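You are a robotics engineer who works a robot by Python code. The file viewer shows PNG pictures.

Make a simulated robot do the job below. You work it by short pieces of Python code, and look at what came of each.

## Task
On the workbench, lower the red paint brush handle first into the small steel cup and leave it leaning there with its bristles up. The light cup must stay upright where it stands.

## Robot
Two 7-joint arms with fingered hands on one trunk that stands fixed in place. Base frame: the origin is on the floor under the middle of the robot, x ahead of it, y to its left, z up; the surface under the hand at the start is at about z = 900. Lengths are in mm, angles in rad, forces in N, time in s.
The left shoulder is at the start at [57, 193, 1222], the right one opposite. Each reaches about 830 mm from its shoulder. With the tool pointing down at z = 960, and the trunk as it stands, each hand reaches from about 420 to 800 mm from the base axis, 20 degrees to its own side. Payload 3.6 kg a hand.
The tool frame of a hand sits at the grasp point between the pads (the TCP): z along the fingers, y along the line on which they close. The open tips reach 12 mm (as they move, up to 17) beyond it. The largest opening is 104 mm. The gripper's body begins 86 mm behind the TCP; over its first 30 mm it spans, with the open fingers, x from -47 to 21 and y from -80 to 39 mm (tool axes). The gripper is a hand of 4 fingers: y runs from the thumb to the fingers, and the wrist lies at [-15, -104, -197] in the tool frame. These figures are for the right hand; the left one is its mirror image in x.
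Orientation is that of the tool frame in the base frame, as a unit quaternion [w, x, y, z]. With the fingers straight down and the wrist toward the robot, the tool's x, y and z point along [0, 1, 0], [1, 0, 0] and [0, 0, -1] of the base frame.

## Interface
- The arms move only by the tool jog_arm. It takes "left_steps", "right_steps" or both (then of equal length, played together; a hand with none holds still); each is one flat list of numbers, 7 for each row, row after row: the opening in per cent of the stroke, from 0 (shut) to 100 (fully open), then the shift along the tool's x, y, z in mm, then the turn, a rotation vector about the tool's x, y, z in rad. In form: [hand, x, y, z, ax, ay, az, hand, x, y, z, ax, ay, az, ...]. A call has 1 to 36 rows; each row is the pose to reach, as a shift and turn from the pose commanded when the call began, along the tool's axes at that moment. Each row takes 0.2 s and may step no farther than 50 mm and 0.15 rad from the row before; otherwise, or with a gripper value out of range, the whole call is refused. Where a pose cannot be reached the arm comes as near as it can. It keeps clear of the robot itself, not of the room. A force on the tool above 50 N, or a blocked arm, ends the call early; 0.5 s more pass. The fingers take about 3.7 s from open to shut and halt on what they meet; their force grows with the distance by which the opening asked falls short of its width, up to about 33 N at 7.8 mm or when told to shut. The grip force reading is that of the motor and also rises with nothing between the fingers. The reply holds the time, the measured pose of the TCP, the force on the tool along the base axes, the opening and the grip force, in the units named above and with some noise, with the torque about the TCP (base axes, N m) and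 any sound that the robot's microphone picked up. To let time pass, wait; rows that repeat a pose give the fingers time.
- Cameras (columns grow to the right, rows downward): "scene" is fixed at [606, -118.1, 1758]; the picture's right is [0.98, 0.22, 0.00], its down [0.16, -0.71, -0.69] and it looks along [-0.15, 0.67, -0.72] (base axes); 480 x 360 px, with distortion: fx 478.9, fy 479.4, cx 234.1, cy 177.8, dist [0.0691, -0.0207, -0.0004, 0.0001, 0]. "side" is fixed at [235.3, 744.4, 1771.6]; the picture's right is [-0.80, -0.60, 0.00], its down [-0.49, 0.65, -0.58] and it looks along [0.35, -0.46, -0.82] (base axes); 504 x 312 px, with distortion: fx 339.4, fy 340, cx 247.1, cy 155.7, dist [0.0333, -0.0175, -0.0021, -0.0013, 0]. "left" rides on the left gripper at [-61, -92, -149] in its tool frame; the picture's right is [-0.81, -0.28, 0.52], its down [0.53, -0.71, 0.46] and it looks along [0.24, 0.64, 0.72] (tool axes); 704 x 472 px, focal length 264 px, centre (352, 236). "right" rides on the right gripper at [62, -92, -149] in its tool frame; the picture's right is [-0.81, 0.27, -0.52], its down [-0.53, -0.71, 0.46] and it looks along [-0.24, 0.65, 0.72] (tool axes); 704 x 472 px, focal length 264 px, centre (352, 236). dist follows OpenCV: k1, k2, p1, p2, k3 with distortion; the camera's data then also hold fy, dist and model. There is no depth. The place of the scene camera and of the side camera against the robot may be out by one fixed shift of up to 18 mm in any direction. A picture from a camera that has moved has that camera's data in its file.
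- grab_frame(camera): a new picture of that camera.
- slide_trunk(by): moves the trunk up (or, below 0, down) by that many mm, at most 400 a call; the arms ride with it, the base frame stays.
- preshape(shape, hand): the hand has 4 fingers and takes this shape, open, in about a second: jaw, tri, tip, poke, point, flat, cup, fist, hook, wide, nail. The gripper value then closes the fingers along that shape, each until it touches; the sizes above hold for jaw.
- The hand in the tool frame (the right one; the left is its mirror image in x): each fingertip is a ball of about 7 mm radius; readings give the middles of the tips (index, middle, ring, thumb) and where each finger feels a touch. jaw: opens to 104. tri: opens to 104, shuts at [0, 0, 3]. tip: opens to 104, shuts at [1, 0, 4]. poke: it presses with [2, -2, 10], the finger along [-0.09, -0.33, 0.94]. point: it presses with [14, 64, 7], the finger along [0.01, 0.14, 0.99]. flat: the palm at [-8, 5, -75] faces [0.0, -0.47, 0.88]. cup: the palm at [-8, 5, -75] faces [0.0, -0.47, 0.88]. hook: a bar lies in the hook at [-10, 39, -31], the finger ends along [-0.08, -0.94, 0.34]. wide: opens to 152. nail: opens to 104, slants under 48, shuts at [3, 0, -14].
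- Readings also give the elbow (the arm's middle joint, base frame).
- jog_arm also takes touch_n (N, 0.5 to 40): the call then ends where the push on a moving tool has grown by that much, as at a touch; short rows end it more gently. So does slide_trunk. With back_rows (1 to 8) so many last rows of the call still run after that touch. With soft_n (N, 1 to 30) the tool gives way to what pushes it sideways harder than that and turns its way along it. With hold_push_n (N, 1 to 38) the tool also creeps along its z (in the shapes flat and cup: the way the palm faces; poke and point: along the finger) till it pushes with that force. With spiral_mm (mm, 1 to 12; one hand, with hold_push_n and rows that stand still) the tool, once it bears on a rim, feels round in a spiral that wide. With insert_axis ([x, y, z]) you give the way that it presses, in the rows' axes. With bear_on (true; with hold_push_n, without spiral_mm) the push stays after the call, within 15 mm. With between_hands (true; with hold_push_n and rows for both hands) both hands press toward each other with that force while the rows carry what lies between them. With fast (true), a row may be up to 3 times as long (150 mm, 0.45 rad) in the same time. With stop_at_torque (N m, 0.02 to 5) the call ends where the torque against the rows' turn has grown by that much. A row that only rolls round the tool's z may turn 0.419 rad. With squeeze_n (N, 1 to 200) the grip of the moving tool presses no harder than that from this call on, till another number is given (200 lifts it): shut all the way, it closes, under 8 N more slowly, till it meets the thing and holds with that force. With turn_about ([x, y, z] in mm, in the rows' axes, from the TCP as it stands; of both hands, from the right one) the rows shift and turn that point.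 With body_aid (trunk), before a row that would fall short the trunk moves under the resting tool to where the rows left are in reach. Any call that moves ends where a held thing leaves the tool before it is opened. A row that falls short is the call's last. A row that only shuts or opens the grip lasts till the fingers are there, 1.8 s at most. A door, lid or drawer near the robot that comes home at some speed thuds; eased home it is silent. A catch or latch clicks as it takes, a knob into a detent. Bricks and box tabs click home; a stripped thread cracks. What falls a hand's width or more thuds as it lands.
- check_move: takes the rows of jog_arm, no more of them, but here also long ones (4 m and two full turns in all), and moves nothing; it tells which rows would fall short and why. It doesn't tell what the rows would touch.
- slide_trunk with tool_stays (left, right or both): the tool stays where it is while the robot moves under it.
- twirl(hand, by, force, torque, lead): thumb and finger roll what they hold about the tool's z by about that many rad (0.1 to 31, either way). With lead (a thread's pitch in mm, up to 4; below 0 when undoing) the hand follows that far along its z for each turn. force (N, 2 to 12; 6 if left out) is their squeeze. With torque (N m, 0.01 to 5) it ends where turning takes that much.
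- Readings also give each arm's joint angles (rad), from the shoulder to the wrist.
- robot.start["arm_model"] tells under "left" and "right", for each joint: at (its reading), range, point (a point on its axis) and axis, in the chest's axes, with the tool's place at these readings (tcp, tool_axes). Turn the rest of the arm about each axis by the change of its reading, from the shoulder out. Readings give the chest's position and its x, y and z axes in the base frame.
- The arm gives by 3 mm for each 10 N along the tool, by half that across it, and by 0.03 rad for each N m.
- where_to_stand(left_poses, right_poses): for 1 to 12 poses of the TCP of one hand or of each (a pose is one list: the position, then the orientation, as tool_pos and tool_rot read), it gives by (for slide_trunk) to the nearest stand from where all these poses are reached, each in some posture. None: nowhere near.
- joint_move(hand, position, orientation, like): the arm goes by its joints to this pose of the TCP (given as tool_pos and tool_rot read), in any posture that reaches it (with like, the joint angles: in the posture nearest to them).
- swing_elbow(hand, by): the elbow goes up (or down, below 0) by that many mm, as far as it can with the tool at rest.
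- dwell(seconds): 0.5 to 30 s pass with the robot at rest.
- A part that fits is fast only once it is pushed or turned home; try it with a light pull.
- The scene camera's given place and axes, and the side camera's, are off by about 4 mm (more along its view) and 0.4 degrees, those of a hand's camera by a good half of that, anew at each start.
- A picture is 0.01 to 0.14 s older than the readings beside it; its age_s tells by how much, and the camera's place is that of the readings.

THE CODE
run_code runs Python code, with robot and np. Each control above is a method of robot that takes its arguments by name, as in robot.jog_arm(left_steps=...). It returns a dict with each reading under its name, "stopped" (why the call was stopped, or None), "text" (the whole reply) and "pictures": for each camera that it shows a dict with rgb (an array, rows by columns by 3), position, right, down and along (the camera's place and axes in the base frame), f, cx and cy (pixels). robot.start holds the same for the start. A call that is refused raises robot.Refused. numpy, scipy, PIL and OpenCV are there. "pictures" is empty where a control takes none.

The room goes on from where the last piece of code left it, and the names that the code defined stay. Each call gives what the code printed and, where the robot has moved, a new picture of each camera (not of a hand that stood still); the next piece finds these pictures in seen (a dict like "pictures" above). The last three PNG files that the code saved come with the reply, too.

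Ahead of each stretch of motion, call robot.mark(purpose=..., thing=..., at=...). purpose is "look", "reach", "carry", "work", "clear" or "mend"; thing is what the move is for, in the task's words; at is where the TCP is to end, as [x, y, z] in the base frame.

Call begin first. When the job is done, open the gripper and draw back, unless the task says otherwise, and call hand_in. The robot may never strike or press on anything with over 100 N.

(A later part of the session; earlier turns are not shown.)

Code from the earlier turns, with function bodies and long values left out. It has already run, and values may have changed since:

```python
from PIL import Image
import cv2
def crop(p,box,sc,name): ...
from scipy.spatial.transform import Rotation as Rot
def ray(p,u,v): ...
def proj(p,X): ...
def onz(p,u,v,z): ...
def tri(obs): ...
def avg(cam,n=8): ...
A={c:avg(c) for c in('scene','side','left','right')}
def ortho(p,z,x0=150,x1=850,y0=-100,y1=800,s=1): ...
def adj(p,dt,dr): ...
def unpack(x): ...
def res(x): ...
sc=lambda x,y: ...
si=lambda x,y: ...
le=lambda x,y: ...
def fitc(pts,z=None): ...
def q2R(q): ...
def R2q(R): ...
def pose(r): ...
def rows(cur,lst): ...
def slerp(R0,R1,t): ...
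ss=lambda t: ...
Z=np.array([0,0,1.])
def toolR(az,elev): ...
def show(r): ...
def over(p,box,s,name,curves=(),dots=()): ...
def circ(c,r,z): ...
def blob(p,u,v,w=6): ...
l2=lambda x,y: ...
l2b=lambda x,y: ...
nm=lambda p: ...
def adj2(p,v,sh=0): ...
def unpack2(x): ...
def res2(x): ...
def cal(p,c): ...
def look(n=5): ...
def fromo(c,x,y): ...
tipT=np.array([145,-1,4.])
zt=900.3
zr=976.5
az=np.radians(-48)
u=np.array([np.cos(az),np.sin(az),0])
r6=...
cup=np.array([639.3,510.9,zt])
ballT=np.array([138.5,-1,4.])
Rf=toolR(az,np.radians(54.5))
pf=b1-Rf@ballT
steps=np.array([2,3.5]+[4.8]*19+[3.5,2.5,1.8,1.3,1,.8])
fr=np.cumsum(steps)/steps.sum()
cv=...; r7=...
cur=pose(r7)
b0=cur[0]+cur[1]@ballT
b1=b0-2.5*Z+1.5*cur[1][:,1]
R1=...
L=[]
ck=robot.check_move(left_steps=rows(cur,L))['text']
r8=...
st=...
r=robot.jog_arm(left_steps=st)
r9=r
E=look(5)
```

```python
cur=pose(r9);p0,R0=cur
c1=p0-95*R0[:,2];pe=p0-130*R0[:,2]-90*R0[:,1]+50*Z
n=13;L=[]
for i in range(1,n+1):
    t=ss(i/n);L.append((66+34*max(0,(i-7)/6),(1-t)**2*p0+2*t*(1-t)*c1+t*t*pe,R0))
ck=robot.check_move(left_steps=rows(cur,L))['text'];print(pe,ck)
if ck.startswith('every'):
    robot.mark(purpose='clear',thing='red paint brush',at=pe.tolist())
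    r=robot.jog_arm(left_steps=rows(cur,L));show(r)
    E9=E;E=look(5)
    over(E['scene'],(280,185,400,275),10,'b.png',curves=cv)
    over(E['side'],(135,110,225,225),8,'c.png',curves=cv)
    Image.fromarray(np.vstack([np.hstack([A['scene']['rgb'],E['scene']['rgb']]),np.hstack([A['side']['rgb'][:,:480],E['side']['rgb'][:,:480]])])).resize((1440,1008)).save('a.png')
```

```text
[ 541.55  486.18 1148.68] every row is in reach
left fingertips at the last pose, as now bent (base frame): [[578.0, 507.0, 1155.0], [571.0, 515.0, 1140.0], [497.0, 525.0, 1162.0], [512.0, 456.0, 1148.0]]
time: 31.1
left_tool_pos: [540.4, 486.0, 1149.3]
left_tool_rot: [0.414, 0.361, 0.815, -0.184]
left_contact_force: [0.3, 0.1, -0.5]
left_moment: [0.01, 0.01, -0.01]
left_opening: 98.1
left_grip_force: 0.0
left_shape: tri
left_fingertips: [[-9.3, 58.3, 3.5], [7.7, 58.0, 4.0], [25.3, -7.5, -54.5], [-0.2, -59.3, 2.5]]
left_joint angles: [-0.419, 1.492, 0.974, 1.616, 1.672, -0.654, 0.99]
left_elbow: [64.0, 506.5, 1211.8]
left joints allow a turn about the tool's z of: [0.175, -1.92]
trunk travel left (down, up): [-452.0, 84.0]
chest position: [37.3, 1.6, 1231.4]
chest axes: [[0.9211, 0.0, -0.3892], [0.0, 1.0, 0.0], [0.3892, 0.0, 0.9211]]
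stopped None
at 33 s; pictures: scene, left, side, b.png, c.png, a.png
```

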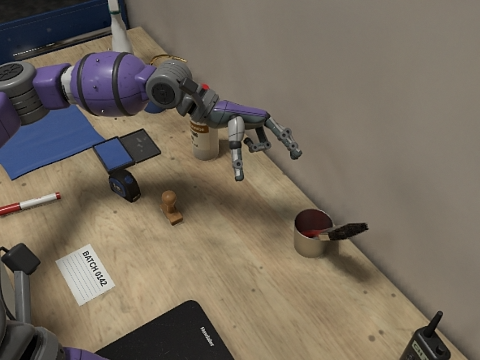

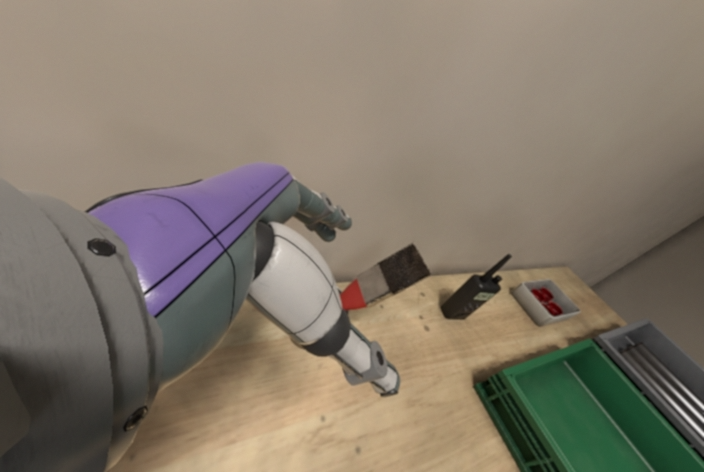

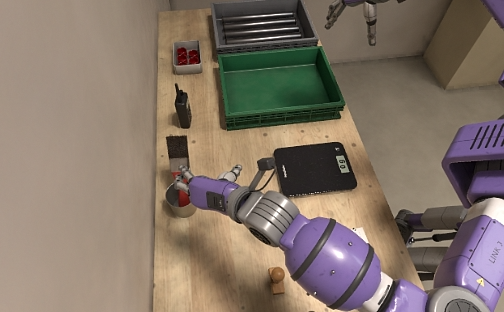

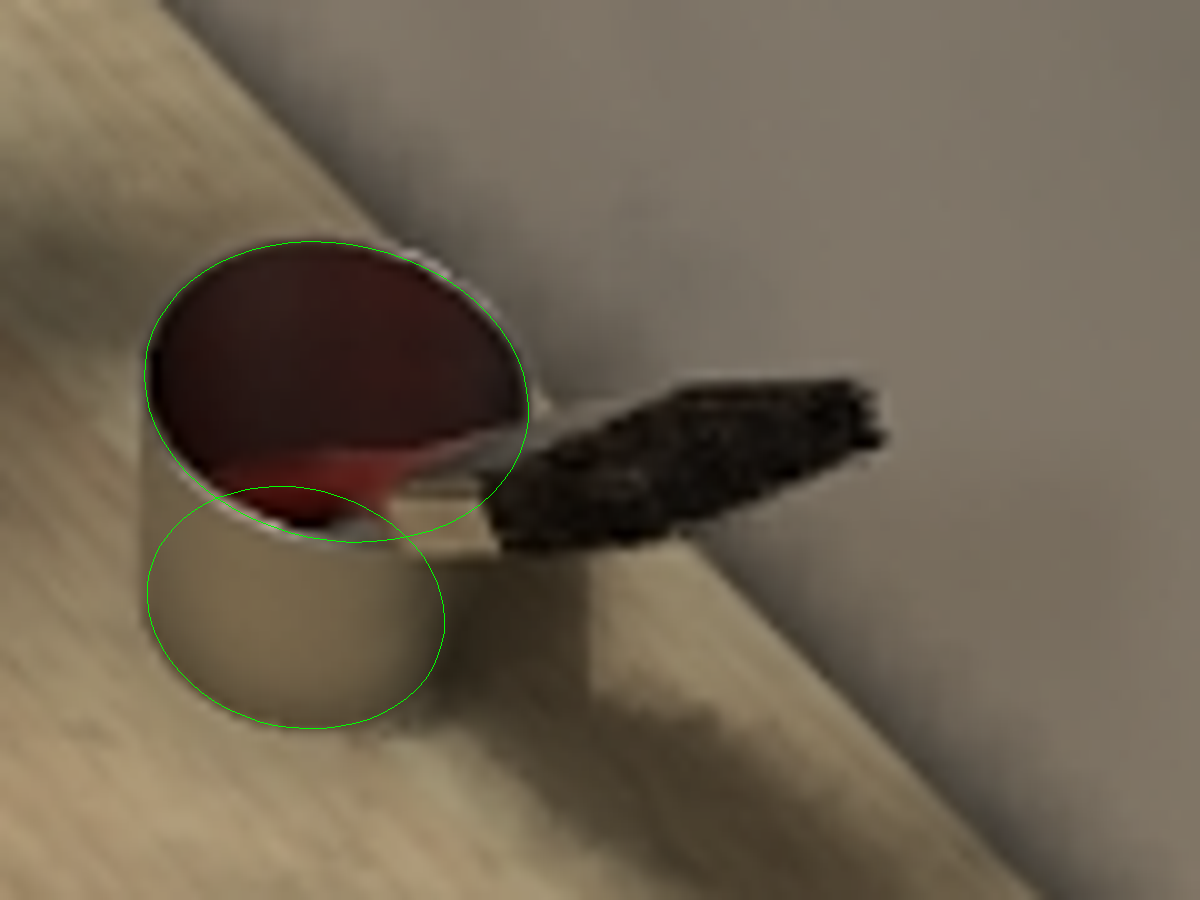

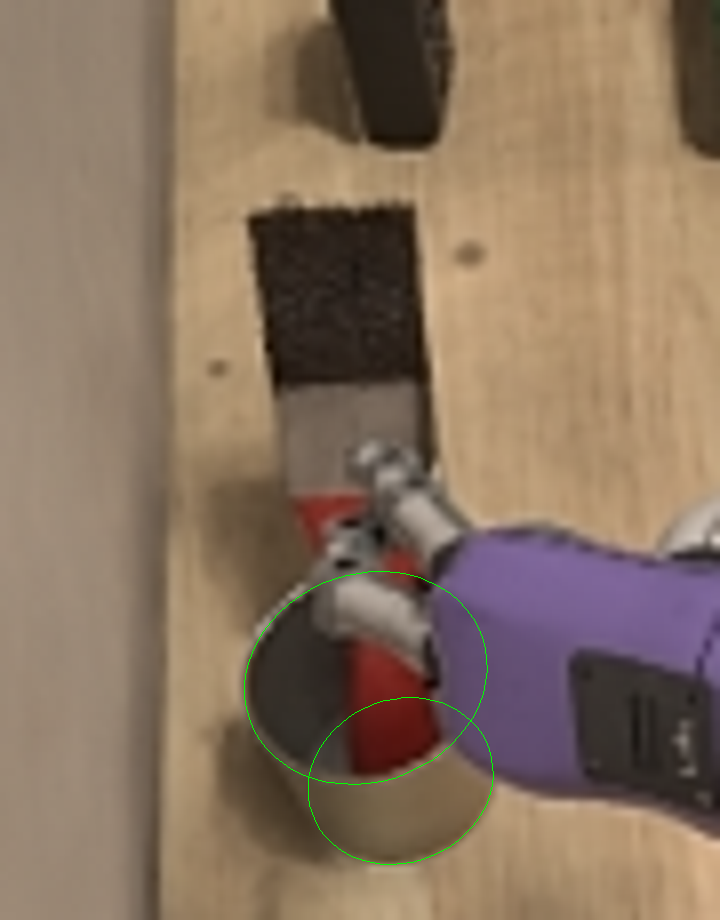

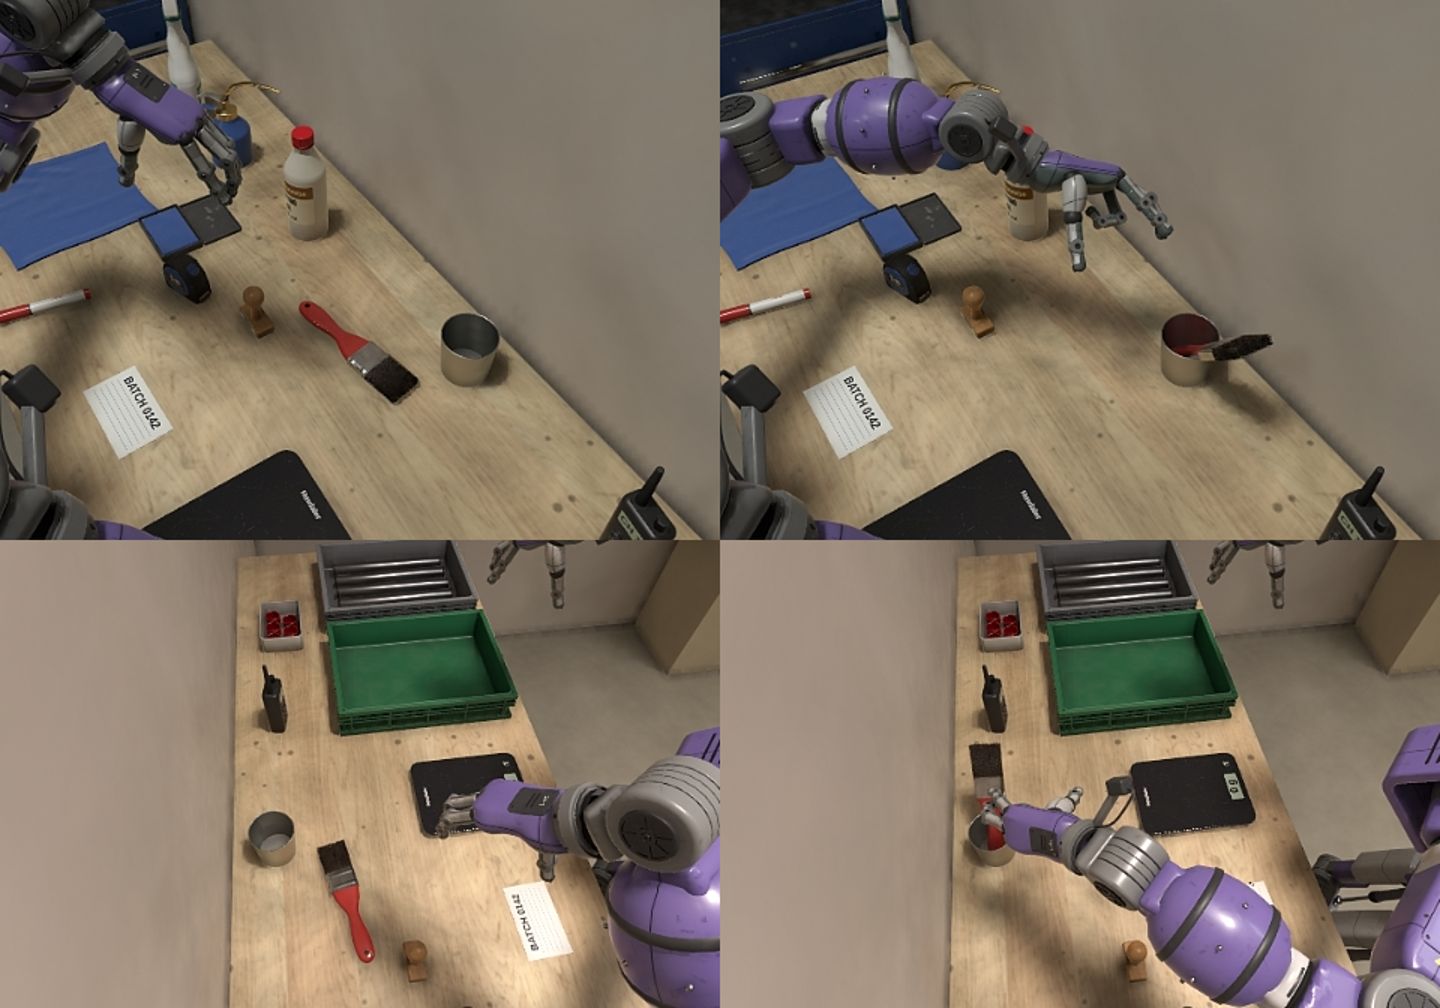

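```python
E2=look(5)
def shift(a,b,box):
    f=lambda p:p['rgb'][box[1]:box[3],box[0]:box[2]].astype(np.float32).mean(2)
    W=np.eye(2,3,dtype=np.float32);return cv2.findTransformECC(f(a),f(b),W,cv2.MOTION_TRANSLATION)[1][:,2]
print('bristles px since release',shift(E9['side'],E2['side'],(160,130,194,150)),'since retreat',shift(E['scene'],E2['scene'],(325,215,375,245)))
print('cup px since start',shift(A['scene'],E2['scene'],(288,203,322,229)))
a=tri([(E2['side'],135+250/8-.5,110+215/8-.5),(E2['left'],414,244)]);b=tri([(E2['side'],135+413/8-.5,110+205/8-.5),(E2['left'],430,272)])
e=(a[0]+b[0])/2;print(a,b,'bristle end above bench',e[2]-zt,'lean',np.degrees(np.arctan2((e-cup)@u+24,e[2]-909)))
```

```text
bristles px since release [-0.   -0.01] since retreat [ 0. -0.]
cup px since start [0.26 0.37]
(array([ 729.36,  445.51, 1079.55]), [[-0.2, 0.5], [1.0, -0.1]]) (array([ 688.71,  414.05, 1083.4 ]), [[-0.3, 0.7], [1.5, 0.0]]) bristle end above bench 181.17685781472005 lean 37.20642329048109
at 37 s; pictures: none, as the robot has not moved
```

Request:
hand_in()

```text
Handed in.
```

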